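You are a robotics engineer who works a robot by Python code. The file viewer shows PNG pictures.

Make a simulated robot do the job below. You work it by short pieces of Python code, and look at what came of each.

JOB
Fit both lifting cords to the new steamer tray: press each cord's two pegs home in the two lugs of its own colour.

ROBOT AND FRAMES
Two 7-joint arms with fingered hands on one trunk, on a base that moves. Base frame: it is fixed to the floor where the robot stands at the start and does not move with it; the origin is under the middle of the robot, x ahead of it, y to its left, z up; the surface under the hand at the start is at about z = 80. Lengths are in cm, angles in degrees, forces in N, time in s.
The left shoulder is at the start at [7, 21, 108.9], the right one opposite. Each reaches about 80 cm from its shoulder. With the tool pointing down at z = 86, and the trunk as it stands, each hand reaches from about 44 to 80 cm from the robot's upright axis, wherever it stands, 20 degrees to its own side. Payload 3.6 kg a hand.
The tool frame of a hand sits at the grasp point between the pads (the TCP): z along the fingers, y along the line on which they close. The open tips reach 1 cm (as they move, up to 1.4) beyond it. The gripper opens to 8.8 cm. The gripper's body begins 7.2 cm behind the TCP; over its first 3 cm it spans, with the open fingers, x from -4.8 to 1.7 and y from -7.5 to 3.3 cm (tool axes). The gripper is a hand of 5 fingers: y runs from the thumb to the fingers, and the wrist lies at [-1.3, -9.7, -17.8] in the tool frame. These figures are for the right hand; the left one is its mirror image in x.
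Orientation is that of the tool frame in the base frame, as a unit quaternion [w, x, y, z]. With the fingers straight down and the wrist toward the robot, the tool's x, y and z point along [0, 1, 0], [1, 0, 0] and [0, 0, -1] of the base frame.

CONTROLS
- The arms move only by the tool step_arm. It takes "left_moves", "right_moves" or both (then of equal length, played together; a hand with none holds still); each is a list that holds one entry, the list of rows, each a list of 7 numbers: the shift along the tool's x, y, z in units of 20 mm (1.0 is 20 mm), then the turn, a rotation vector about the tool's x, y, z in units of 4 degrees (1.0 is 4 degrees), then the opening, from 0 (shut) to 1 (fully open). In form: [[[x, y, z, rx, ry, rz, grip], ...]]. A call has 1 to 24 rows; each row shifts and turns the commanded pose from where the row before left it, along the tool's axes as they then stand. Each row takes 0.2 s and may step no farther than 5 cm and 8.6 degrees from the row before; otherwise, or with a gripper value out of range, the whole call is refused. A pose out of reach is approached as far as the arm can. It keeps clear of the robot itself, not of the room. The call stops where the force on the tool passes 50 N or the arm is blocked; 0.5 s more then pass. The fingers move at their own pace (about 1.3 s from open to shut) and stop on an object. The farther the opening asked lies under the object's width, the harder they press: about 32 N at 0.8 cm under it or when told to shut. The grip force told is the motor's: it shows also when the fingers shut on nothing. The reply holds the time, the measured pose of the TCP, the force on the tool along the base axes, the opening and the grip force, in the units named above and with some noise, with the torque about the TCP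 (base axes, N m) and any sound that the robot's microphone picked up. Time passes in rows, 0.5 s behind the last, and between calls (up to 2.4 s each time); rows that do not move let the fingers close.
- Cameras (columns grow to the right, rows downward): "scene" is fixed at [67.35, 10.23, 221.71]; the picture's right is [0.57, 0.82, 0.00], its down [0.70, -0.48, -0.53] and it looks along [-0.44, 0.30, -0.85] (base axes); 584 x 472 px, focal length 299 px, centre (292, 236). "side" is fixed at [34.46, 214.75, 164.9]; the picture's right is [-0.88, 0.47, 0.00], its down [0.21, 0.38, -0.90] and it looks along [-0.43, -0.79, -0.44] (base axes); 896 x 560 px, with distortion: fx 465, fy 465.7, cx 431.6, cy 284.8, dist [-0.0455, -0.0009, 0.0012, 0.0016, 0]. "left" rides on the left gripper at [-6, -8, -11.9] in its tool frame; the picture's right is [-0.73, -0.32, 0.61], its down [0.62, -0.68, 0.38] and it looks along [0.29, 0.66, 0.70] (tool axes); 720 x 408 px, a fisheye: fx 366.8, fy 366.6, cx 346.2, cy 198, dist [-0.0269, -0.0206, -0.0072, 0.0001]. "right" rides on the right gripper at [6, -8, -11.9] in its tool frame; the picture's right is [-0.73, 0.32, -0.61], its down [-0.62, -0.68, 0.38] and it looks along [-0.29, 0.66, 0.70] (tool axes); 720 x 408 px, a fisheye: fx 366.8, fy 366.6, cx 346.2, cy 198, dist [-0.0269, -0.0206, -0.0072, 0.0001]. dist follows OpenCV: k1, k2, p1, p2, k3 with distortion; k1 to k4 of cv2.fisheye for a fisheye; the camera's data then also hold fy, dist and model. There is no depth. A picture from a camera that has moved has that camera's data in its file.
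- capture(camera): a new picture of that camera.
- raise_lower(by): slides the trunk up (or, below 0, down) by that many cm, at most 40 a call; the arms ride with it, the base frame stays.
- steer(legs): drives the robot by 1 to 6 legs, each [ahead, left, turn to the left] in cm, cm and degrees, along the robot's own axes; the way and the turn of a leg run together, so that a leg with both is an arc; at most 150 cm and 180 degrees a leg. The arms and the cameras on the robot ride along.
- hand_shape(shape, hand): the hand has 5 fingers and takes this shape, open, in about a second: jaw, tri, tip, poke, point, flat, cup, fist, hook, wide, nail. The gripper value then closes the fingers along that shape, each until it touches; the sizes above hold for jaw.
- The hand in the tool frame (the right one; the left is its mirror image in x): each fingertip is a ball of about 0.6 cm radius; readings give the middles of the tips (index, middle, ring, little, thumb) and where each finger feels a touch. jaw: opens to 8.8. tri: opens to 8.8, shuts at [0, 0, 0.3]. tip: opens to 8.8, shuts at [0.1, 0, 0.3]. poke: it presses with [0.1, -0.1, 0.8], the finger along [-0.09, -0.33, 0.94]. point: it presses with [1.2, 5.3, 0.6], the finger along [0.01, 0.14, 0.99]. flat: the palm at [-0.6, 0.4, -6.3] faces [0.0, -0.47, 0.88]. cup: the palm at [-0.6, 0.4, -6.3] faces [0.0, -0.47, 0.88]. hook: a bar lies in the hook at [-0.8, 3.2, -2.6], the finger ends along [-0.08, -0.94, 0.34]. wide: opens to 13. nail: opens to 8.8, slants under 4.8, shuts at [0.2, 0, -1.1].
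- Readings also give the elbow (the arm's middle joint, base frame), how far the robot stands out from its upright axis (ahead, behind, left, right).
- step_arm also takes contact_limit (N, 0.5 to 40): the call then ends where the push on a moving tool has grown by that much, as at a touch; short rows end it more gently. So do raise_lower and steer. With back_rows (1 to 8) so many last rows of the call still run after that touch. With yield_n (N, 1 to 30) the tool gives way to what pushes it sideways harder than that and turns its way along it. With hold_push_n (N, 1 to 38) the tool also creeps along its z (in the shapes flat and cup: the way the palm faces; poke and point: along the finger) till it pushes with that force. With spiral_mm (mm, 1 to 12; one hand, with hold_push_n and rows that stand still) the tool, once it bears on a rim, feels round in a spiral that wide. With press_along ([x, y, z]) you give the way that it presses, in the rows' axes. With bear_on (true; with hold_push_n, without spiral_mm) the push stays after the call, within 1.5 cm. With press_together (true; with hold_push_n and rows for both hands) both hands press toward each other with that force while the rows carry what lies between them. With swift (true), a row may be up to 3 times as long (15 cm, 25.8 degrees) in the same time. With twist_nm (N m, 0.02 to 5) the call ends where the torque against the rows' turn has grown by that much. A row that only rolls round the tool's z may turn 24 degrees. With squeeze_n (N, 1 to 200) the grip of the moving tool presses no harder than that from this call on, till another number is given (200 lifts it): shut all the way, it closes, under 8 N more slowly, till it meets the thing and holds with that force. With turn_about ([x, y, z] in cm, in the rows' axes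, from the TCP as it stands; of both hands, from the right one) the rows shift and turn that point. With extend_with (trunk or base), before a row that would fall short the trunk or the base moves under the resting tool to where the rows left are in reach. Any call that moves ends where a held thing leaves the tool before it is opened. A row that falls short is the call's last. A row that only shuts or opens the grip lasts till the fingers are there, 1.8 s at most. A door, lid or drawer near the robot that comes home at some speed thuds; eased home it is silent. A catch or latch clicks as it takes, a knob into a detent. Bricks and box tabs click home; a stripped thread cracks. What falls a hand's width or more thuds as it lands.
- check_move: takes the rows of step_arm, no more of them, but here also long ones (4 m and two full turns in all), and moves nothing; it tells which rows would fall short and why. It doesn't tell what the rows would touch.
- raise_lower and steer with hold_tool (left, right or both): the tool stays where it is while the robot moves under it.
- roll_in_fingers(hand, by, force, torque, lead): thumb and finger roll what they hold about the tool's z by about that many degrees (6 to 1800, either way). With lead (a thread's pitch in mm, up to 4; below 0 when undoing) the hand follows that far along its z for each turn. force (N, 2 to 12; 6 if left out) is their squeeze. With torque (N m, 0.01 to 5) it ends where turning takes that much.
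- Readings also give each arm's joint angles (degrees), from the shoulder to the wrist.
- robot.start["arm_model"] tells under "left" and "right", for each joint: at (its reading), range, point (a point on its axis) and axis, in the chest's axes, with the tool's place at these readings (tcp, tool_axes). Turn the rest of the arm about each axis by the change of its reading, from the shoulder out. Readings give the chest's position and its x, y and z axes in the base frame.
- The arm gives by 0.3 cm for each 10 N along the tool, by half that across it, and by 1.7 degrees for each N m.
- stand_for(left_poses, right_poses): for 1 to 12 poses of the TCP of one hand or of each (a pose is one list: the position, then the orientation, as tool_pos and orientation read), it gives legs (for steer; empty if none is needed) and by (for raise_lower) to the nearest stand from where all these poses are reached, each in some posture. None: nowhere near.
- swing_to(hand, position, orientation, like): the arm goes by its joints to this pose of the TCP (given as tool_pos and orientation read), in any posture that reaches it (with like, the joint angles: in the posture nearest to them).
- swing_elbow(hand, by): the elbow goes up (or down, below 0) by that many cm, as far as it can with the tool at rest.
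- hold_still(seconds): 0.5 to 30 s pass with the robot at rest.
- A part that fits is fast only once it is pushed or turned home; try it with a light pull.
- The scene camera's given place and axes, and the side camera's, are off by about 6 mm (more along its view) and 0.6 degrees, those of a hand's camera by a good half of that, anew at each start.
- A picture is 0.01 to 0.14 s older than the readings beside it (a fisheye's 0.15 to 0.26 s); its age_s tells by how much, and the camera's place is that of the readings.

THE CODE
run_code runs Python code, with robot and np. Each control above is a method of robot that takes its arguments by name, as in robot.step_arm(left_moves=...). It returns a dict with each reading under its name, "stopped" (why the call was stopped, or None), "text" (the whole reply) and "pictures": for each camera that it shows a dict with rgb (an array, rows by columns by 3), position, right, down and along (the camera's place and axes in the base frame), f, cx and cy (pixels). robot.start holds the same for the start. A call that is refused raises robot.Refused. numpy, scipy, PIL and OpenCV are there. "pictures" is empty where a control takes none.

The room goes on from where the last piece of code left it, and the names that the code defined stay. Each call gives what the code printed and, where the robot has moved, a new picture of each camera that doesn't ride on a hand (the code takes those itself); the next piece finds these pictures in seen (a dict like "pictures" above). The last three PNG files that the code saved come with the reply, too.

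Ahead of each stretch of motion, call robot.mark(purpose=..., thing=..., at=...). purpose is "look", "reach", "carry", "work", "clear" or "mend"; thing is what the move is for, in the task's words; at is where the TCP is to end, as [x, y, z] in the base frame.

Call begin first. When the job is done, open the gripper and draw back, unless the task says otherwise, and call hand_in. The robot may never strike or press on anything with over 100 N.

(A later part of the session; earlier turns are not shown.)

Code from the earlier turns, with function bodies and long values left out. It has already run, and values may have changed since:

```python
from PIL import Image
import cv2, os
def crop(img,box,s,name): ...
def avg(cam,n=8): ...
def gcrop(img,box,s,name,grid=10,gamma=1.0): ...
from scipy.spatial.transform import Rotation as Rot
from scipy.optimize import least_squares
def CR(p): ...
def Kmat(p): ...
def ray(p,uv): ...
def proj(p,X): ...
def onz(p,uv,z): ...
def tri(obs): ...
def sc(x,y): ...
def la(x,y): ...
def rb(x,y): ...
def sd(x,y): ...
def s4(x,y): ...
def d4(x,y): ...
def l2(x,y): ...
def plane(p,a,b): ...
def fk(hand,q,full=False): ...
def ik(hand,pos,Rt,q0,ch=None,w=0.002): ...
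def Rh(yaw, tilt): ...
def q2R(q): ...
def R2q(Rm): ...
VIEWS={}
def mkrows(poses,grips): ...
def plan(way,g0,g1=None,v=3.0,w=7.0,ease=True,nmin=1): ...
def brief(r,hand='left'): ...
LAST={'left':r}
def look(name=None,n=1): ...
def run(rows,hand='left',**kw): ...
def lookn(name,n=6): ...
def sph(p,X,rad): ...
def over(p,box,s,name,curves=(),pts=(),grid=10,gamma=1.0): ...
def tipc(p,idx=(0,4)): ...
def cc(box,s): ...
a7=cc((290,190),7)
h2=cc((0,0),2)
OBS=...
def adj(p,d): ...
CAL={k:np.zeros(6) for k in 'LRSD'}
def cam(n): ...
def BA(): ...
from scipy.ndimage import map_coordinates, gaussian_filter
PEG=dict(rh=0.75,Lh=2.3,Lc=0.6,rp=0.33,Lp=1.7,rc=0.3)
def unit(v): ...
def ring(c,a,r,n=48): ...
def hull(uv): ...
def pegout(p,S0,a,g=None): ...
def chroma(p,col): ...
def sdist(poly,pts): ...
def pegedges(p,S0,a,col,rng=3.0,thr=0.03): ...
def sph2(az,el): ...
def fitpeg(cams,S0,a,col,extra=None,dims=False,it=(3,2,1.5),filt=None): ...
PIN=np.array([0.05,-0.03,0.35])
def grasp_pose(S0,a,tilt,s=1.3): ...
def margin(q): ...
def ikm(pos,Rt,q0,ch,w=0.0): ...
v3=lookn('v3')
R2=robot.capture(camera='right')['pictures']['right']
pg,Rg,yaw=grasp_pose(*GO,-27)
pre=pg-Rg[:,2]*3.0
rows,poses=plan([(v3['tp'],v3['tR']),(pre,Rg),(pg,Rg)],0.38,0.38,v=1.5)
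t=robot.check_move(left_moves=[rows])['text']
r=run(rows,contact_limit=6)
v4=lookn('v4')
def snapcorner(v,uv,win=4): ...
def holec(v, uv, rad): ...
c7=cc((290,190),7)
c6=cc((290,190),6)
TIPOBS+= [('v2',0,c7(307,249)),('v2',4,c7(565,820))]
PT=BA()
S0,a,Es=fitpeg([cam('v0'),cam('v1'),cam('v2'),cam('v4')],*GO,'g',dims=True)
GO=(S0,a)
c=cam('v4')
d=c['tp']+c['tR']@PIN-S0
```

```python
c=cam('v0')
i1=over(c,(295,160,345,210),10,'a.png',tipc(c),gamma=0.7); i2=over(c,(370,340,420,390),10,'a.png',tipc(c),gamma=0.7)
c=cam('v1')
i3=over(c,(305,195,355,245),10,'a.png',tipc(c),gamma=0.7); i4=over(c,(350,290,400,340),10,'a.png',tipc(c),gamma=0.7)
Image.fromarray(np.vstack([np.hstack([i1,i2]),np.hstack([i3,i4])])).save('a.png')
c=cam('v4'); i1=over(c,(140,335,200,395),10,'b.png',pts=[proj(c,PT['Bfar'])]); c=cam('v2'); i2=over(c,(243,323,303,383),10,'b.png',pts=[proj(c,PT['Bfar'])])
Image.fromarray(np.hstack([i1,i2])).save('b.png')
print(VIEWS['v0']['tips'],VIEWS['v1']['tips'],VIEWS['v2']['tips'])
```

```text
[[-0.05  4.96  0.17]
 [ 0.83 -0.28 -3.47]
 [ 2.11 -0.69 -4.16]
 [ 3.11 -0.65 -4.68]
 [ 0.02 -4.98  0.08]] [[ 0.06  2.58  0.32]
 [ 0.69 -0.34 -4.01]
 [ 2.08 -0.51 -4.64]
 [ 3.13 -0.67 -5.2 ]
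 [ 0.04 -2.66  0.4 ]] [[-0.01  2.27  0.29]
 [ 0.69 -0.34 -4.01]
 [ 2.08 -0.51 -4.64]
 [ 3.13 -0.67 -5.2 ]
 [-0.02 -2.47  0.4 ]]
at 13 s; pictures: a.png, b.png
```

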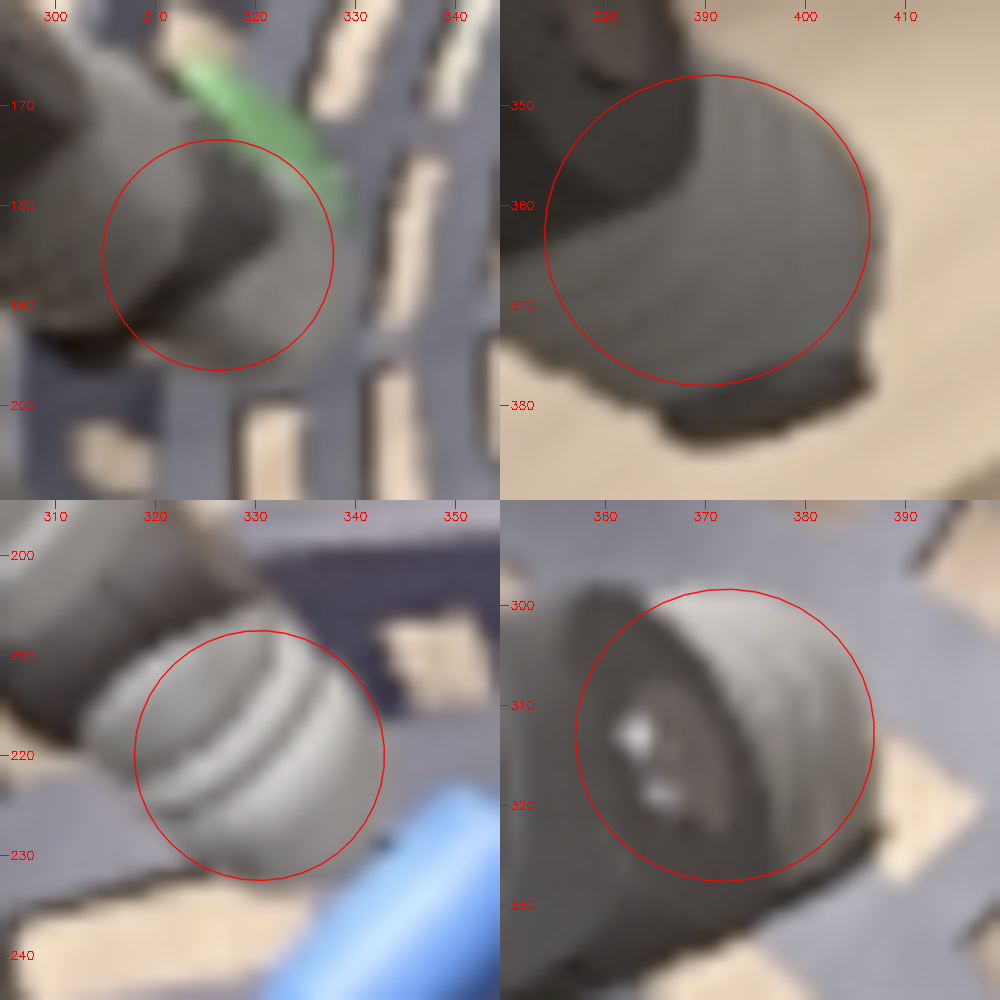

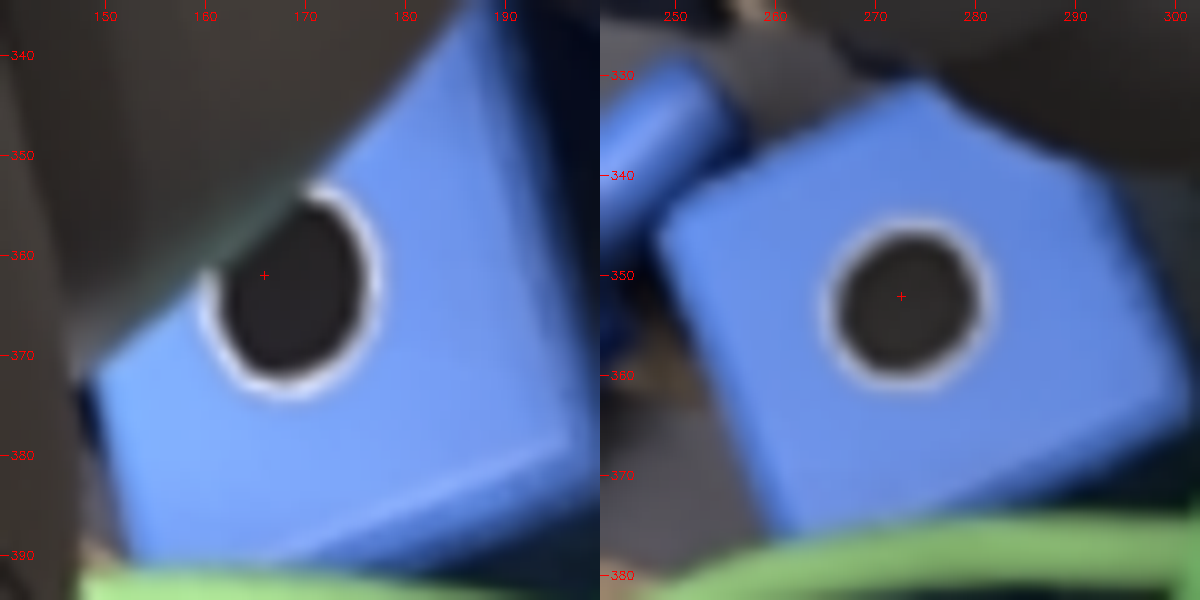

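```python
OBS['Bfar']['v4']=(168.6,363.4); OBS['Bfar']['v2']=(273.3,352.9)
TIPOBS+=[('v0',0,(318,186)),('v0',4,(391.5,362.8))]
DV={}
def cam(n):
    if n in('R','S','D'): return adj(VIEWS[n],CAL[n])
    return adj(VIEWS[n],CAL['L']+DV.get(n,0))
def gray(n): return cv2.cvtColor(VIEWS[n]['rgb'],cv2.COLOR_RGB2GRAY).astype(float)
def rays(p,uv):
    n=cv2.fisheye.undistortPoints(np.array(uv,float).reshape(-1,1,2),Kmat(p),np.array(p['dist'],float)).reshape(-1,2)
    return np.c_[n,np.ones(len(n))]@CR(p).T
def patchmatch(va,uv,vb,X0,nrm,hw=7,search=5):
    pa,pb=cam(va),cam(vb); g=np.mgrid[-hw:hw+1,-hw:hw+1][::-1].reshape(2,-1).T+np.array(uv)
    d=rays(pa,g); X=pa['position']+d*(((X0-pa['position'])@nrm)/(d@nrm))[:,None]; ub=proj(pb,X)
    H,W=VIEWS[vb]['rgb'].shape[:2]
    if ub.min()<8 or ub[:,0].max()>W-9 or ub[:,1].max()>H-9: return None
    A=map_coordinates(GR[va],[g[:,1],g[:,0]],order=1); A=(A-A.mean())/A.std()
    def ncc(s):
        B=map_coordinates(GR[vb],[ub[:,1]+s[1],ub[:,0]+s[0]],order=1); return A-(B-B.mean())/(B.std()+1e-6)
    cand=[(np.mean(ncc((i,j))**2),i,j) for i in range(-search,search+1) for j in range(-search,search+1)]
    _,i,j=min(cand); s=least_squares(ncc,[i+.01,j+.01],diff_step=None,x_scale=1.0)
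    sc_=1-np.mean(s.fun**2)/2
    return (ub[len(ub)//2]+s.x,sc_) if sc_>0.93 else None
GR={n:gaussian_filter(gray(n),0.7) for n in VIEWS}
def addpatches(tag,va,poly,vbs,X0,nrm,N=12):
    m=np.zeros(GR[va].shape,np.uint8); cv2.fillPoly(m,[np.array(poly,np.int32)],255)
    pts=cv2.goodFeaturesToTrack(GR[va].astype(np.float32),N,0.05,14,mask=m,blockSize=9).reshape(-1,2); k=0
    for uv in pts:
        o={va:np.array(uv,float)}
        for vb in vbs:
            mm=patchmatch(va,uv,vb,np.array(X0,float),unit(nrm))
            if mm: o[vb]=mm[0]
        if len(o)>1: OBS[f'_{tag}{k}']=o; k+=1
    print(tag,k,len(pts))
addpatches('floor','v1',[(370,290),(420,275),(430,380),(400,385),(385,345)],['v0','R'],(56,42,80.5),(0,0,1),8)
addpatches('floorb','v1',[(465,245),(520,320),(530,395),(470,395)],['v0','R'],(56,42,80.5),(0,0,1),8)
addpatches('floorc','v1',[(190,365),(280,345),(280,398),(190,398)],['v0','R'],(56,42,80.5),(0,0,1),5)
addpatches('p1','v1',[(555,10),(650,10),(690,160),(615,235)],['v2','R','v0'],PT['pbot'],(-26,-1.2,17.3),12)
addpatches('p2','v1',[(435,10),(520,10),(520,35),(450,78)],['v2','v4'],PT['p2c'],(-26,-1.2,17.3),5)
addpatches('p2b','v2',[(380,10),(550,10),(550,40),(390,125)],['v4'],PT['p2c'],(-26,-1.2,17.3),6)
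addpatches('p3','v1',[(10,150),(48,105),(80,175),(50,170)],['v0'],PT['p3'],(-26,-1.2,17.3),3)
from scipy.sparse import lil_matrix
def BA(show=True):
    names=list(OBS); X0=[tri([(cam(v),uv) for v,uv in OBS[k].items()])[0] for k in names]
    vs=[n for n in VIEWS if n not in('R','S','D') and any(n in o for o in OBS.values())]
    nv=len(vs); off=24+6*nv
    idx={n:[i for i,k in enumerate(names) if n in OBS[k]] for n in vs+['R','S','D']}
    uvs={n:np.array([OBS[names[i]][n] for i in idx[n]],float) for n in idx}
    sg={n:np.array([0.35 if names[i][0]=='_' or names[i] in('Bnear','Bfar','Gnear','Gfar') else 0.8 for i in idx[n]])[:,None]*(1.5 if n=='R' else 1) for n in idx}
    def f(x):
        c={k:x[6*i:6*i+6] for i,k in enumerate('LRSD')}; X=x[off:].reshape(-1,3); dv=x[24:off].reshape(-1,6)
        cs={n:adj(VIEWS[n],c[n]) for n in 'RSD'}; cs.update({n:adj(VIEWS[n],c['L']+dv[i]) for i,n in enumerate(vs)})
        out=[c['L']/.3,c['R']/.3,c['S']/.6,c['D']/.6,(dv/[.02,.02,.02,.04,.04,.04]).ravel()]
        for n in idx:
            e=(np.atleast_2d(proj(cs[n],X[idx[n]]))-uvs[n])/sg[n]; out.append((e/(1+(e/2.5)**2)**.25).ravel())
        for v,i,uv in TIPOBS:
            p=adj(VIEWS[v],c['L']); out.append((proj(p,p['tp']+p['tR']@p['tips'][i])-uv)/1.5)
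        z=np.array([X[names.index(k)][2] for k in('Bnear','Bfar','Gnear','Gfar')]); out.append((z-z.mean())/0.03)
        return np.concatenate(out)
    s=least_squares(f,np.r_[np.concatenate([CAL[k] for k in 'LRSD']),np.zeros(6*nv),np.ravel(X0)],max_nfev=30)
    for i,k in enumerate('LRSD'): CAL[k]=s.x[6*i:6*i+6]
    for i,n in enumerate(vs): DV[n]=s.x[24+6*i:30+6*i]
    sdv=np.sqrt(np.diag(np.linalg.inv(s.jac.T@s.jac)))
    print(CAL,sdv[:6],'rms',np.sqrt(np.mean(s.fun**2))); print({n:DV[n].round(2).tolist() for n in vs}); PT={}
    for i,k in enumerate(names):
        PT[k]=s.x[off+3*i:off+3+3*i]
        if show and (k[0]!='_' or show==2): print(k,PT[k],sdv[off+3*i:off+3+3*i],{v:np.round(proj(cam(v),PT[k])-uv,1).tolist() for v,uv in OBS[k].items()})
    for v,i,uv in TIPOBS: c=cam(v); print('tip',v,i,proj(c,c['tp']+c['tR']@c['tips'][i])-uv,end='; ')
    return PT
PT=BA(2)
S0,a,Es=fitpeg([cam('v0'),cam('v1'),cam('v2'),cam('v4')],*GO,'g',dims=True); GO=(S0,a)
c=cam('v4'); print('in tool: S',c['tR'].T@(S0-c['tp']),'a',c['tR'].T@a)
d=c['tp']+c['tR']@PIN-S0; print('pinch along',d@a,'off axis',d-a*(d@a))
```

```text
floor 5 8
floorb 5 8
floorc 1 5
p1 8 12
p2 5 5
p2b 2 6
p3 3 3
{'L': array([ 0.34,  0.22, -0.38,  0.09,  0.07,  0.58]), 'R': array([ 0.41,  0.12, -0.31, -0.06, -0.15,  0.38]), 'S': array([ 0.06, -0.03, -0.13, -0.01,  0.29,  0.07]), 'D': array([ 0.05, -0.01, -0.3 , -0.37, -0.01,  0.2 ])} [0.04 0.05 0.11 0.09 0.12 0.12] rms 0.5524090505426442
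{'v0': [0.01, 0.0, -0.02, 0.03, 0.0, 0.04], 'v1': [-0.01, 0.01, 0.06, -0.04, -0.02, -0.04], 'v2': [0.01, -0.01, -0.01, -0.0, 0.02, -0.0], 'v4': [-0.0, -0.01, -0.02, 0.02, -0.0, 0.01]}
Bnear [46.64 30.12 82.6 ] [0.08 0.06 0.13] {'v0': [-0.1, 0.2], 'R': [0.8, 0.0], 'S': [-0.1, 0.1], 'D': [0.3, 0.1]}
Bfar [66.35 30.94 82.57] [0.08 0.04 0.13] {'v0': [0.0, 0.3], 'v1': [0.5, 0.0], 'R': [0.2, 0.5], 'S': [0.1, 0.0], 'D': [-0.2, 0.1], 'v2': [0.2, -0.2], 'v4': [-0.6, 0.0]}
Bf_c1 [67.61 29.64 82.61] [0.24 0.07 0.29] {'v0': [-0.6, 0.0], 'v1': [0.2, -0.0], 'R': [-0.1, 0.4]}
Bf_c2 [64.97 29.57 82.52] [0.2  0.07 0.27] {'v0': [-0.4, -0.0], 'v1': [0.2, 0.1], 'R': [0.3, 0.2]}
Bf_c3 [67.53 32.29 82.61] [0.3  0.07 0.36] {'v0': [-1.0, 0.1], 'v1': [0.5, 0.1]}
Gnear [45.76 54.7  82.59] [0.1  0.09 0.13] {'v0': [0.0, 0.0], 'S': [0.2, 0.0], 'D': [-0.0, -0.0]}
Gfar [65.37 55.38 82.58] [0.15 0.18 0.13] {'S': [-0.0, -0.1], 'D': [-0.1, -0.0]}
gob [68.26 23.36 81.48] [0.13 0.04 0.2 ] {'v0': [-0.5, -0.7], 'v1': [-0.5, -0.1], 'R': [0.2, -0.8], 'S': [-0.3, 0.1], 'v2': [-0.5, -0.3], 'v4': [0.9, 0.6]}
got [67.85 18.87 79.89] [0.15 0.08 0.27] {'v0': [-0.2, 0.1], 'v1': [-0.2, -0.1], 'v2': [0.0, 0.2], 'v4': [0.2, -0.1]}
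gib [64.3  30.14 82.41] [0.19 0.07 0.27] {'v0': [-0.3, -0.2], 'v1': [-0.0, 0.1], 'R': [0.2, 0.7]}
git [61.57 26.87 80.4 ] [0.16 0.07 0.27] {'v0': [0.0, -0.1], 'v1': [0.0, 0.2], 'R': [0.6, -0.3]}
b1b [63.74 34.73 81.27] [0.19 0.08 0.27] {'v0': [-0.2, 0.2], 'v1': [0.3, 0.1], 'R': [0.2, -0.6]}
b2b [67.39 36.62 81.17] [0.24 0.09 0.3 ] {'v0': [-0.2, 0.1], 'v1': [0.3, 0.2], 'R': [0.5, -0.8]}
b2t [68.91 32.32 81.4 ] [0.43 0.11 0.56] {'v1': [-0.1, -0.3], 'R': [-0.7, 0.7]}
pbase [71.92 18.51 79.8 ] [0.19 0.08 0.25] {'v0': [-0.5, -0.2], 'v1': [0.2, -0.1], 'D': [-0.4, 0.2], 'v2': [-0.0, 0.4], 'v4': [0.1, -0.1]}
pbot [52.69 17.59 79.56] [0.1  0.1  0.22] {'v0': [0.1, 1.4], 'v1': [0.2, -0.7], 'R': [-0.1, -1.3], 'S': [-0.2, -0.2], 'D': [0.8, -0.4]}
p3 [ 93.18  59.78 106.59] [0.62 0.34 0.2 ] {'v0': [-0.4, -0.5], 'v1': [0.3, 0.4]}
box [92.22 38.85 87.16] [0.31 0.13 0.19] {'v0': [-0.8, 0.3], 'v1': [0.8, 0.4], 'v2': [0.2, -0.4], 'v4': [-0.4, -0.0]}
p2c [81.42 16.47 79.44] [0.5  0.17 0.42] {'v1': [0.4, 0.7], 'v2': [-0.8, 0.1], 'v4': [0.4, -0.5]}
p2d [100.52  17.36  79.73] [0.8  0.16 0.39] {'v1': [-0.1, -0.0], 'v2': [0.1, 0.0], 'v4': [-0.0, -0.0]}
pin [71.45  9.76 79.41] [0.4  0.41 0.55] {'v1': [0.2, 0.2], 'v2': [-0.2, 0.1], 'v4': [0.1, -0.2]}
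_floor0 [54.47 33.81 80.11] [0.08 0.05 0.16] {'v1': [-0.1, -0.0], 'v0': [0.2, -0.0]}
_floor1 [59.95 32.35 79.89] [0.1  0.05 0.18] {'v1': [-0.1, -0.0], 'v0': [0.2, -0.1]}
_floor2 [58.27 32.45 79.99] [0.09 0.05 0.17] {'v1': [0.0, -0.0], 'v0': [-0.0, 0.0]}
_floor3 [60.89 33.36 79.8 ] [0.14 0.06 0.27] {'v1': [-0.0, -0.1], 'R': [-0.3, 0.1]}
_floor4 [56.94 33.81 79.93] [0.09 0.05 0.16] {'v1': [-0.1, -0.0], 'v0': [0.5, 0.0], 'R': [-0.0, -0.4]}
_floorb0 [57.11 27.11 79.82] [0.08 0.05 0.16] {'v1': [-0.2, -0.0], 'v0': [0.5, -0.1], 'R': [-0.0, -0.3]}
_floorb1 [49.12 28.53 79.93] [0.07 0.05 0.2 ] {'v1': [0.0, 0.1], 'R': [0.3, -0.1]}
_floorb2 [53.16 28.06 79.87] [0.08 0.05 0.16] {'v1': [0.0, -0.2], 'v0': [0.4, 0.2], 'R': [-0.4, -1.3]}
_floorb3 [55.79 26.92 79.87] [0.08 0.05 0.16] {'v1': [-0.1, -0.2], 'v0': [0.3, 0.0], 'R': [-1.1, -0.0]}
_floorb4 [51.59 27.58 80.05] [0.07 0.05 0.15] {'v1': [-0.2, -0.2], 'v0': [0.1, -0.2], 'R': [-1.2, 0.5]}
_floorc0 [62.39 56.72 80.2 ] [0.13 0.1  0.19] {'v1': [0.1, 0.0], 'v0': [-0.2, -0.0]}
_p10 [58.34 16.56 90.36] [0.08 0.07 0.14] {'v1': [-0.0, -0.0], 'R': [-0.0, 0.0]}
_p11 [59.04 16.07 91.46] [0.08 0.07 0.14] {'v1': [0.0, 0.0], 'R': [0.0, -0.0]}
_p12 [57.19 11.71 87.81] [0.06 0.06 0.13] {'v1': [-0.3, 0.3], 'v2': [0.2, -0.1], 'R': [0.3, 0.0]}
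_p13 [58.63  8.81 90.15] [0.06 0.08 0.13] {'v1': [-0.2, -0.1], 'v2': [0.1, 0.1], 'R': [0.1, 0.2]}
_p14 [59.44  8.01 91.46] [0.07 0.08 0.12] {'v1': [-0.1, 0.2], 'v2': [0.1, -0.1], 'R': [0.0, 0.1]}
_p15 [58.48 10.46 89.96] [0.06 0.1  0.14] {'v1': [-0.1, 0.1], 'v2': [0.0, -0.1]}
_p16 [56.7  13.93 87.06] [0.06 0.07 0.14] {'v1': [-0.1, 0.1], 'v2': [0.0, -0.0]}
_p17 [54.8  15.84 83.96] [0.06 0.05 0.14] {'v1': [-0.2, -0.2], 'v2': [0.0, 0.2], 'R': [0.3, 0.4]}
_p20 [83.28 12.96 86.78] [1.39 0.66 0.83] {'v1': [-0.0, 0.0], 'v2': [0.0, -0.0]}
_p21 [82.16 12.46 81.49] [0.26 0.13 0.21] {'v1': [-0.1, -0.0], 'v2': [0.1, 0.0], 'v4': [0.0, -0.0]}
_p22 [82.66 11.18 85.05] [3.25 1.8  2.16] {'v1': [-0.1, 0.0], 'v2': [0.0, -0.0]}
_p23 [81.59 15.33 80.81] [0.25 0.1  0.21] {'v1': [-0.1, 0.1], 'v2': [-0.1, 0.1], 'v4': [0.2, -0.2]}
_p24 [81.95  8.96 80.82] [0.28 0.18 0.23] {'v1': [0.3, -0.1], 'v2': [-0.2, 0.1], 'v4': [-0.0, -0.0]}
_p2b0 [82.1  12.34 81.36] [0.28 0.14 0.22] {'v2': [0.0, -0.0], 'v4': [-0.0, 0.0]}
_p2b1 [83.81 11.96 84.34] [0.27 0.13 0.18] {'v2': [-0.0, 0.0], 'v4': [0.0, -0.0]}
_p30 [ 90.99  68.54 103.5 ] [0.3  0.22 0.19] {'v1': [0.2, 0.2], 'v0': [-0.3, -0.2]}
_p31 [ 89.73  64.46 100.91] [0.29 0.19 0.19] {'v1': [0.2, 0.2], 'v0': [-0.2, -0.2]}
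_p32 [88.43 65.06 98.84] [0.28 0.2  0.19] {'v1': [0.2, 0.2], 'v0': [-0.3, -0.3]}
tip v1 0 [0.81 0.23]; tip v1 4 [ 0.29 -0.1 ]; tip v2 0 [-0.29 -1.05]; tip v2 4 [1.21 2.05]; tip v0 0 [-1.72 -0.5 ]; tip v0 4 [-1.18 -0.21]; fit S [68.07 20.47 80.43] a [-0.05 -0.93 -0.37] med res 0.24 368 {'rh': np.float64(0.7874730497413248), 'Lh': np.float64(2.45959778299591), 'Lc': 0.6, 'rp': np.float64(0.3643253737526156), 'Lp': np.float64(1.6855458396988696), 'rc': 0.3}
in tool: S [-0.7   0.15  1.83] a [-0.66  0.    0.75]
pinch along -1.6059998028529878 off axis [-0.19 -0.14  0.39]
at 13 s; pictures: none, as the robot has not moved
```

```python
pg,Rg,yaw=grasp_pose(*GO,-27,1.4); print(pg,yaw)
rows,poses=plan([(v4['tp'],v4['tR']),(pg,v4['tR'])],0.38,0.30,v=1.5)
rows+= [[0,0,0,0,0,0,0.2],[0,0,0,0,0,0,0.0],[0,0,0,0,0,0,0.0]]
r=run(rows)
v5=lookn('v5'); print(pg,v5['tp'])
c=cam('v5')
over(c,(290,190,450,350),6,'b.png',tipc(c)+pegout(c,*GO))
```

```text
[68.18 21.88 81.27] -3.2182175626066685
{'stopped': None, 'clock': 15.3, 'tool_pos': [68.06, 21.74, 81.4], 'orientation': [0.162, 0.709, 0.666, -0.167], 'ft_force': [-0.2, -1.0, 0.3], 'mean force': [-0.24, -0.31, -0.02], 'ft_torque': [-0.01, -0.02, 0.03], 'gripper_width': 1.51, 'finger_force': 31.7, 'fingertips': [[-0.15, 1.19, 0.16], [0.68, -0.34, -4.7], [2.12, -0.57, -5.33], [2.92, -0.51, -5.77], [-0.01, -1.01, 0.12]], 'touch': [[-0.14, 0.93, 0.14], None, None, None, [0.01, -0.67, 0.15]], 'joint angles': [-59.5, 143.2, 46.8, 66.3, 141.2, -38.0, 12.1], 'elbow': [30.2, 37.46, 100.19], "left joints allow a turn about the tool's z of": [20.0, -40.0]}
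  >> left joints allow a turn about the tool's z of: [20.0, -40.0]
[68.18 21.88 81.27] [68.17 21.96 81.2 ]
at 15 s; pictures: scene, side, b.png
```

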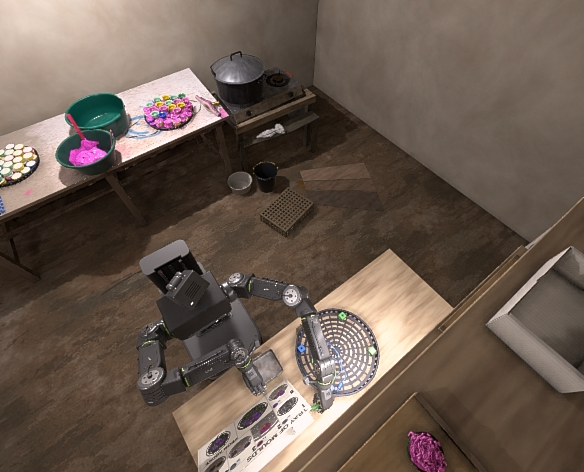

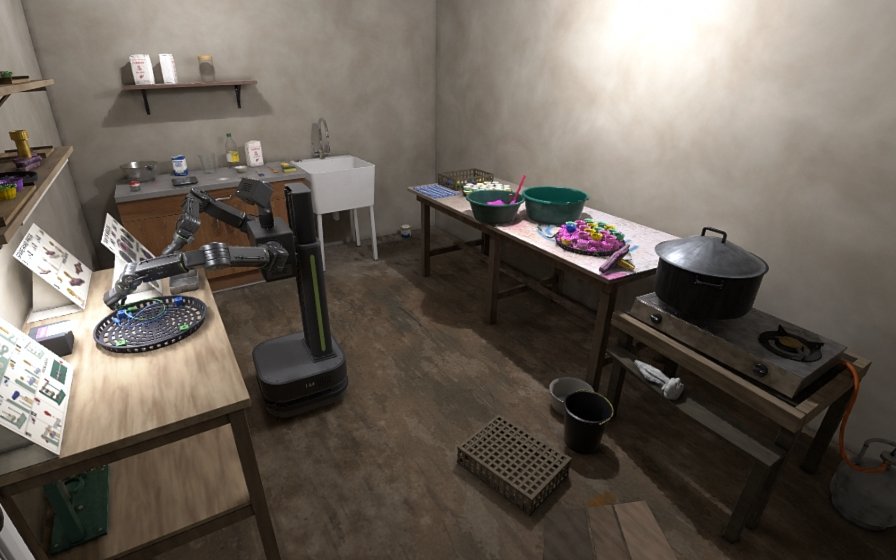

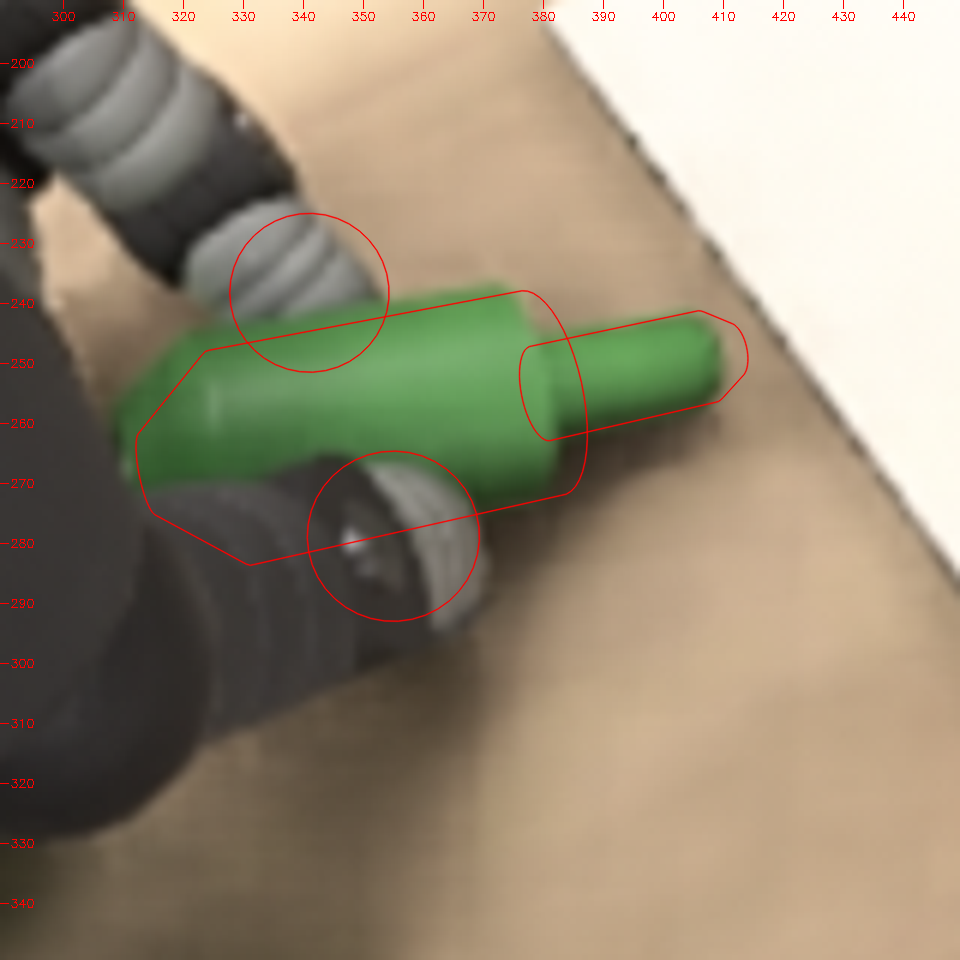

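```python
def inhand(vn,St,at,col,y0=None,show='b.png',box=(290,190,450,350)):
    c=cam(vn); tt=VIEWS[vn]['r'].get('left_touch')
    if y0 is None: y0=(c['tips'][0][1]+c['tips'][4][1])/2
    def extra(S,b):
        St=c['tR'].T@(S-c['tp']); bt=c['tR'].T@b
        return [((St-bt*1.4)[1]-y0)/0.02, bt[1]/0.03]
    S,b,Es=fitpeg([c],c['tp']+c['tR']@St,c['tR']@at,col,extra=extra,it=(6,3,2,1.5))
    St=c['tR'].T@(S-c['tp']); at=c['tR'].T@b
    pc=(c['tips'][0]+c['tips'][4])/2; d=pc-St
    print('in hand S',St,'a',at.round(3),'theta',np.degrees(np.arctan2(-at[0],at[2])).round(1),'pinch s',(d@at).round(2),'off',d-at*(d@at))
    if show: over(c,box,6,show,pegout(c,S,b),[Es[0][:,1:]])
    return St,at
c=cam('v5'); IH=inhand('v5',c['tR'].T@(GO[0]-c['tp']),c['tR'].T@GO[1],'g',show='a.png')
robot.mark(purpose="carry",thing="green cord's first peg to the far green lug",at=[65.3,55.2,86.2])
way=[(v5['tp'],v5['tR']),(v5['tp']+[0,1.2,4.5],v5['tR']),(np.array([66,31,93.]),Rh(-8,-8)),(np.array([62,44,95.]),Rh(-15,22))]
rows,poses=plan(way,0,0,v=2.5,w=6)
t=robot.check_move(left_moves=[rows])['text']; print(t)
assert t.startswith('every')
r=run(rows)
v6=lookn('v6'); print(v6['tp'])
IH=inhand('v6',*IH,'g')
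over(cam('v6'),(0,0,720,408),2,'c.png',grid=20)
```

```text
fit S [68.16 20.63 80.45] a [-0.07 -0.91 -0.42] med res 0.26 119 
in hand S [-0.84  0.07  1.27] a [-0.62 -0.01  0.79] theta 38.2 pinch s -1.36 off [-0.08  0.   -0.06]
every row is in reach
left fingertips at the last pose, as now bent (base frame): [[63.1, 43.5, 94.8], [61.4, 42.8, 99.7], [61.3, 43.9, 100.8], [61.5, 44.6, 101.6], [61.0, 44.1, 95.0]]
{'stopped': None, 'clock': 18.8, 'tool_pos': [61.88, 43.76, 95.1], 'orientation': [-0.119, 0.779, 0.598, 0.151], 'ft_force': [0.0, 0.5, -0.2], 'ft_torque': [0.01, 0.0, -0.01], 'gripper_width': 1.47, 'finger_force': 32.3, 'fingertips': [[-0.15, 1.19, 0.16], [0.64, -0.25, -4.93], [2.11, -0.33, -5.49], [3.08, -0.5, -5.92], [-0.05, -1.06, 0.06]], 'touch': [[-0.1, 0.9, 0.21], None, None, None, [-0.15, -0.72, 0.12]], 'joint angles': [-35.8, 135.1, 38.8, 65.0, 110.8, -58.8, -13.6], 'elbow': [22.37, 41.34, 106.35], "left joints allow a turn about the tool's z of": [30.0, -70.0]}
  >> left joints allow a turn about the tool's z of: [30.0, -70.0]
[61.91 43.89 95.12]
fit S [62.25 43.74 93.3 ] a [-0.16 -0.35 -0.92] med res 0.28 119 
in hand S [-0.74  0.37  1.67] a [-0.7  -0.06  0.71] theta 44.6 pinch s -1.54 off [-0.44 -0.4  -0.46]
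at 19 s; pictures: scene, side, a.png, b.png, c.png
```

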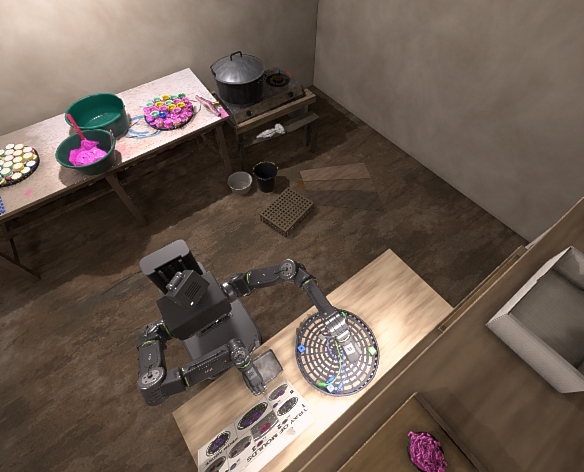

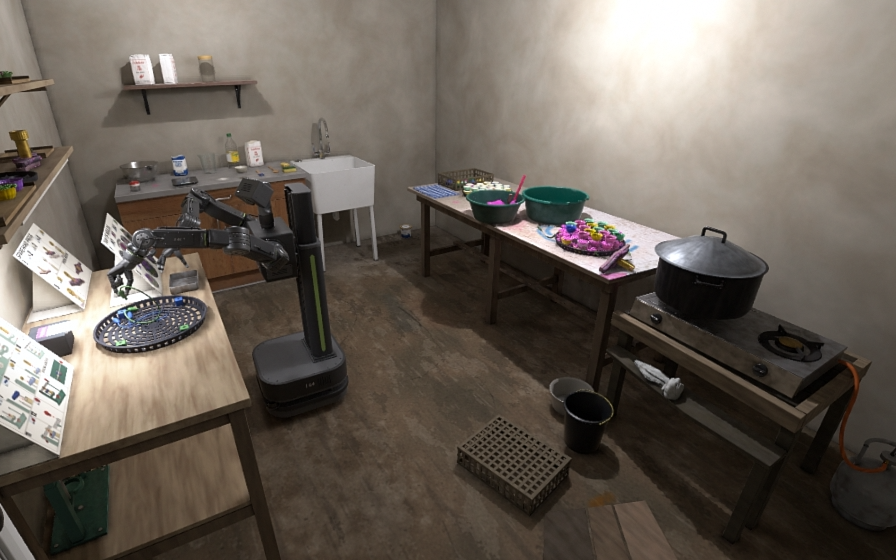

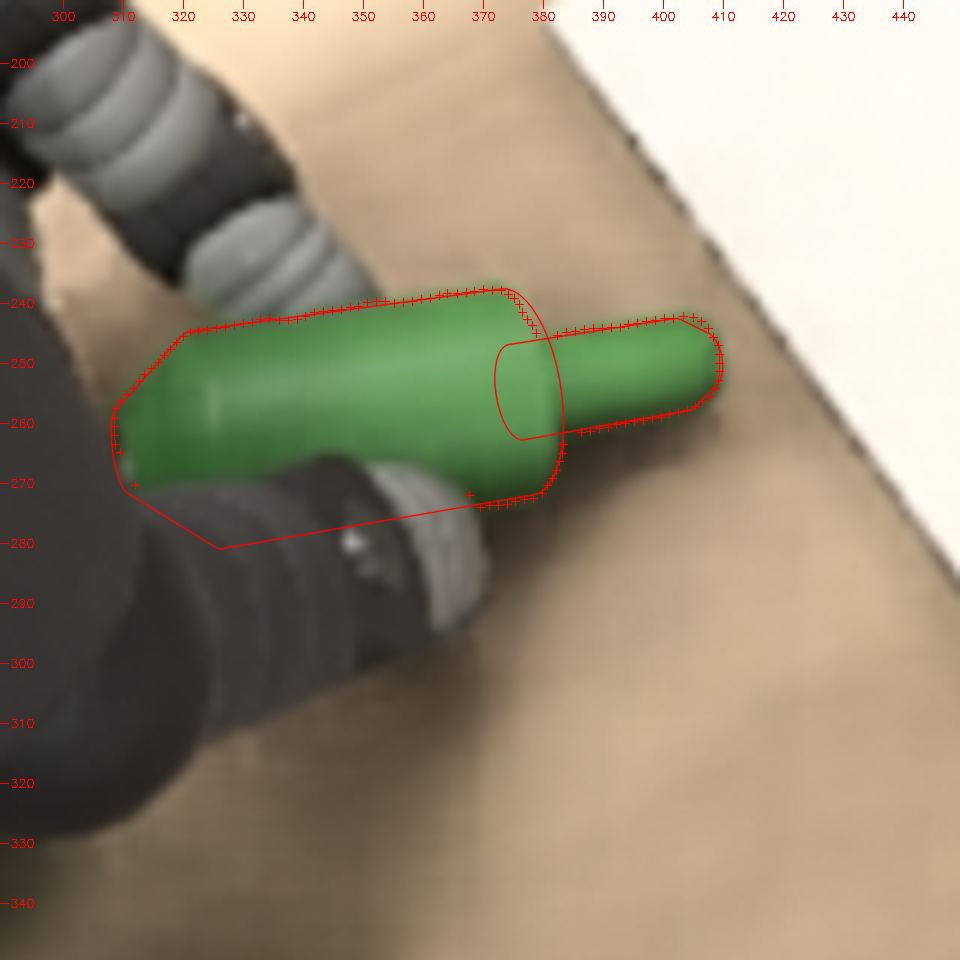

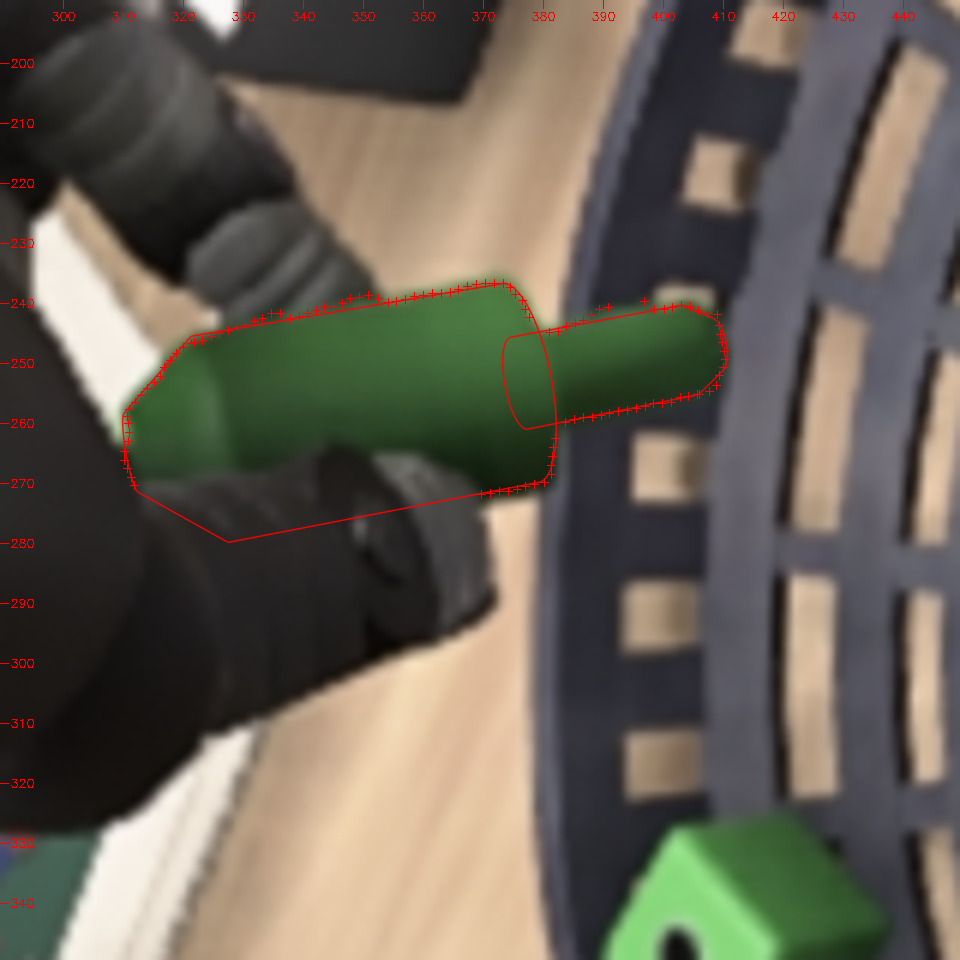

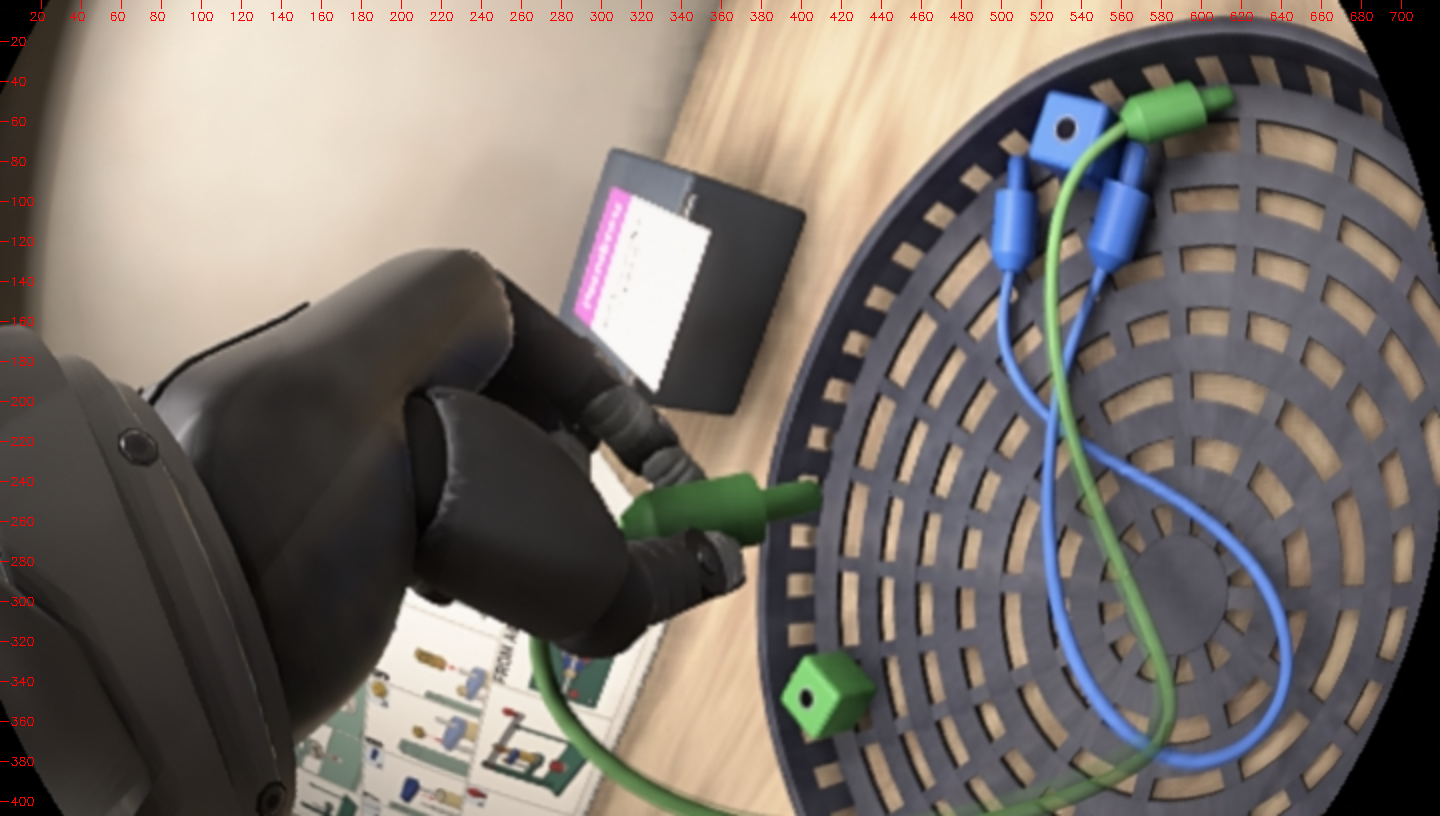

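```python
def fitpeg(cams,S0,a,col,extra=None,dims=False,it=(3,2,1.5),filt=None):
    S0=np.array(S0,float); a=unit(a); keys=['rh','Lh','rp','Lp','Lc','rc']
    for rng in it:
        Es=[pegedges(p,S0,a,col,rng) for p in cams]
        if filt: Es=[E[filt(E)] for E in Es]
        u=unit(np.cross(a,[0.3,0.5,0.8])); w=np.cross(a,u)
        def un(x):
            g=dict(PEG)
            if dims: g.update(zip(keys,x[5:]))
            return x[:3],unit(a+u*x[3]+w*x[4]),g
        def f(x):
            S,b,g=un(x); o=[]
            for p,E in zip(cams,Es):
                out=pegout(p,S,b,g)
                for j in(0,1):
                    if (E[:,0]==j).any():
                        e=sdist(out[j],E[E[:,0]==j,1:]); o.append(np.sign(e)*0.6*np.sqrt(np.log1p((e/0.6)**2)))
            if extra: o.append(np.atleast_1d(extra(S,b)))
            if dims: o.append((x[5:]-[PEG[k] for k in keys])/0.3)
            return np.concatenate(o)
        s=least_squares(f,np.r_[S0,0,0,[PEG[k] for k in keys] if dims else []],x_scale=0.1)
        S0,a,g=un(s.x)
        if dims: PEG.update(g)
    print('fit S',S0,'a',a.round(3),'med res',np.median(np.abs(s.fun)).round(2),len(s.fun),{k:round(float(v),3) for k,v in PEG.items()} if dims else '')
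    return S0,a,Es
GR['v6']=gaussian_filter(gray('v6'),0.7)
OBS['Bfar']['v6']=holec('v6',h2(1066,128),8); OBS['Gfar']['v6']=holec('v6',h2(806,698),7.5); print(OBS['Bfar']['v6'],OBS['Gfar']['v6'],proj(cam('v6'),PT['Bfar']),proj(cam('v6'),PT['Gfar']))
addpatches('fl6','v6',[(590,100),(640,60),(690,100),(690,300),(650,280),(600,220)],['v0','v1','R'],(56,42,80.0),(0,0,1),10)
addpatches('fl6b','v6',[(430,230),(480,150),(500,230),(520,350),(440,320)],['v0','R'],(56,42,80.0),(0,0,1),8)
PT=BA(False); print(); print({k:PT[k] for k in('Bnear','Bfar','Gnear','Gfar')})
IH=inhand('v6',np.array([-.84,.07,1.27]),np.array([-.62,0,.79]),'g',y0=0.09)
c=cam('v6'); over(c,(380,315,450,380),12,'a.png',pts=[proj(c,PT['Gfar'])])
```

```text
[532.52  64.08] [402.67 348.82] [532.91  61.67] [405.96 345.19]
fl6 4 10
fl6b 1 8
{'L': array([ 0.29,  0.11, -0.62, -0.08,  0.1 ,  0.38]), 'R': array([ 0.59,  0.04, -0.48,  0.  , -0.23,  0.17]), 'S': array([-0.03, -0.14, -0.33,  0.02,  0.21, -0.15]), 'D': array([ 0.19, -0.01, -0.34, -0.18, -0.02,  0.04])} [0.04 0.04 0.07 0.07 0.1  0.09] rms 0.5868088325008869
{'v0': [0.01, 0.01, -0.02, 0.01, -0.0, 0.05], 'v1': [-0.03, 0.01, 0.06, -0.04, -0.04, -0.02], 'v2': [0.0, -0.0, -0.01, -0.0, 0.01, -0.0], 'v4': [-0.0, -0.01, -0.02, 0.01, -0.0, 0.01], 'v6': [0.0, -0.02, -0.01, 0.03, 0.02, -0.03]}
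tip v1 0 [2.26 1.11]; tip v1 4 [ 1.05 -0.34]; tip v2 0 [ 0.86 -0.13]; tip v2 4 [1.65 1.94]; tip v0 0 [-0.41  0.43]; tip v0 4 [-1.23 -1.52]; 
{'Bnear': array([46.53, 30.07, 82.85]), 'Bfar': array([66.2 , 30.95, 82.82]), 'Gnear': array([45.54, 54.62, 82.84]), 'Gfar': array([65.17, 55.63, 82.85])}
fit S [61.88 43.41 93.66] a [-0.08 -0.29 -0.95] med res 0.23 111 
in hand S [-0.99  0.1   1.18] a [-0.64  0.01  0.77] theta 39.9 pinch s -1.39 off [-0.   -0.03 -0.  ]
at 19 s; pictures: b.png, a.png
```

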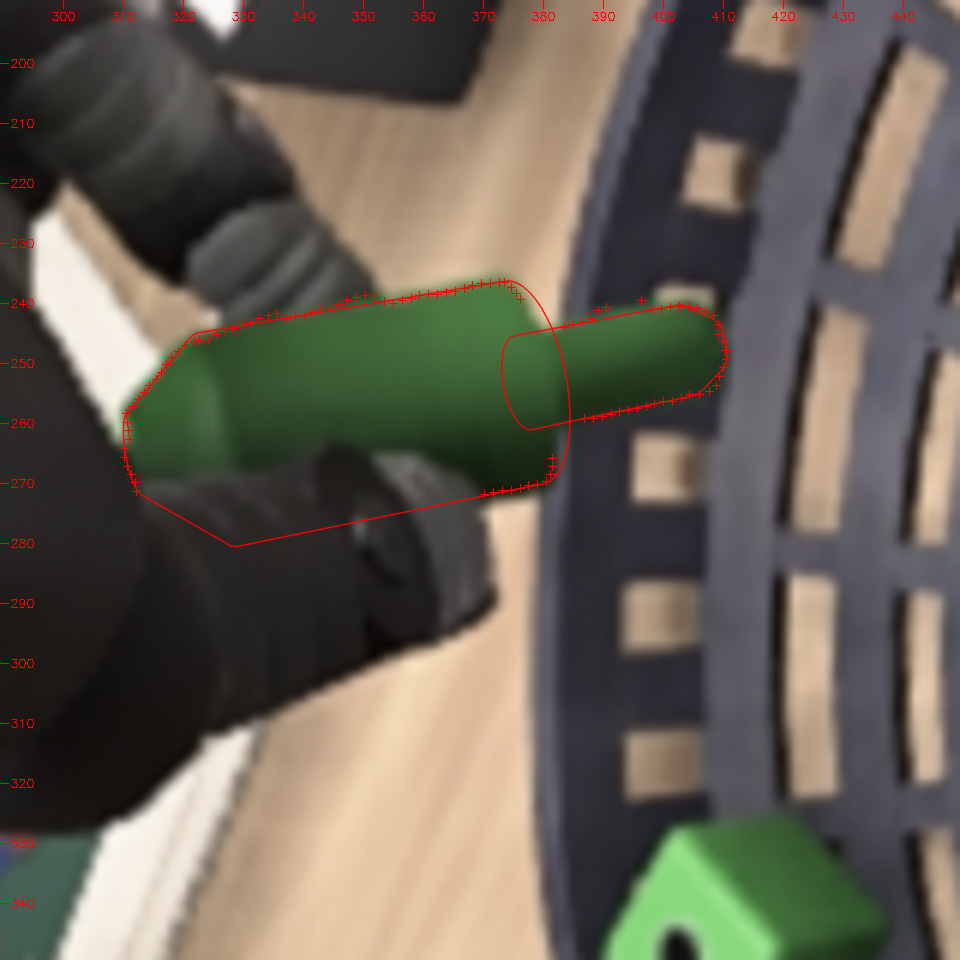

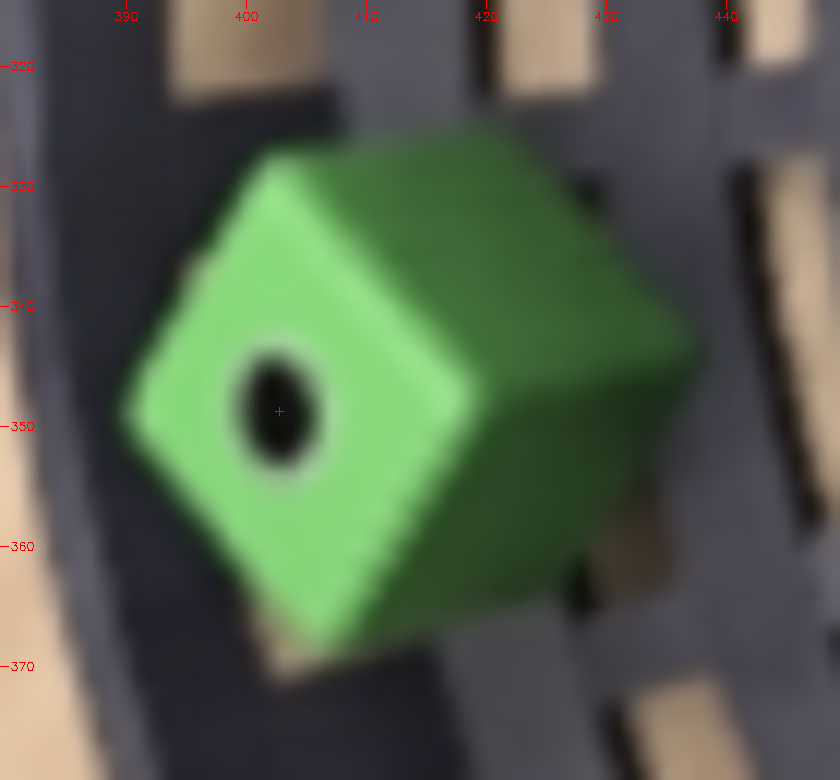

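```python
ims=[over(cam(v),(300,225,420,290),9,'a.png',gamma=0.55) for v in('v4','v5','v6')]
Image.fromarray(np.vstack(ims)).save('a.png')
S0,a,Es=fitpeg([cam('v0'),cam('v1'),cam('v2'),cam('v4')],GO[0]+[0,0,.2],GO[1],'g',dims=True); GO=(S0,a)
c=cam('v4'); print('in tool: S',c['tR'].T@(S0-c['tp']),'a',c['tR'].T@a)
IH5=inhand('v5',*IH,'g',y0=0.1,show=None); IH=inhand('v6',*IH,'g',y0=0.09)
Dn=avg('side',6); Dn=adj(Dn,CAL['D']); c=cam('v6')
over(Dn,(95,260,175,330),12,'c.png',pegout(Dn,c['tp']+c['tR']@IH[0],c['tR']@IH[1]),gamma=0.7)
```

```text
fit S [67.96 20.5  80.68] a [-0.05 -0.93 -0.36] med res 0.23 373 {'rh': 0.789, 'Lh': 2.407, 'Lc': 0.523, 'rp': 0.365, 'Lp': 1.686, 'rc': 0.44}
in tool: S [-0.79  0.04  1.6 ] a [-0.67  0.    0.75]
fit S [68.14 20.65 80.57] a [-0.09 -0.92 -0.4 ] med res 0.25 122 
in hand S [-0.88  0.05  1.15] a [-0.64 -0.03  0.77] theta 39.8 pinch s -1.29 off [-0.03  0.   -0.02]
fit S [61.85 43.4  93.74] a [-0.11 -0.34 -0.94] med res 0.28 123 
in hand S [-0.97  0.07  1.1 ] a [-0.68 -0.02  0.73] theta 43.0 pinch s -1.31 off [-0.03 -0.03 -0.03]
at 19 s; pictures: a.png, b.png, c.png
```

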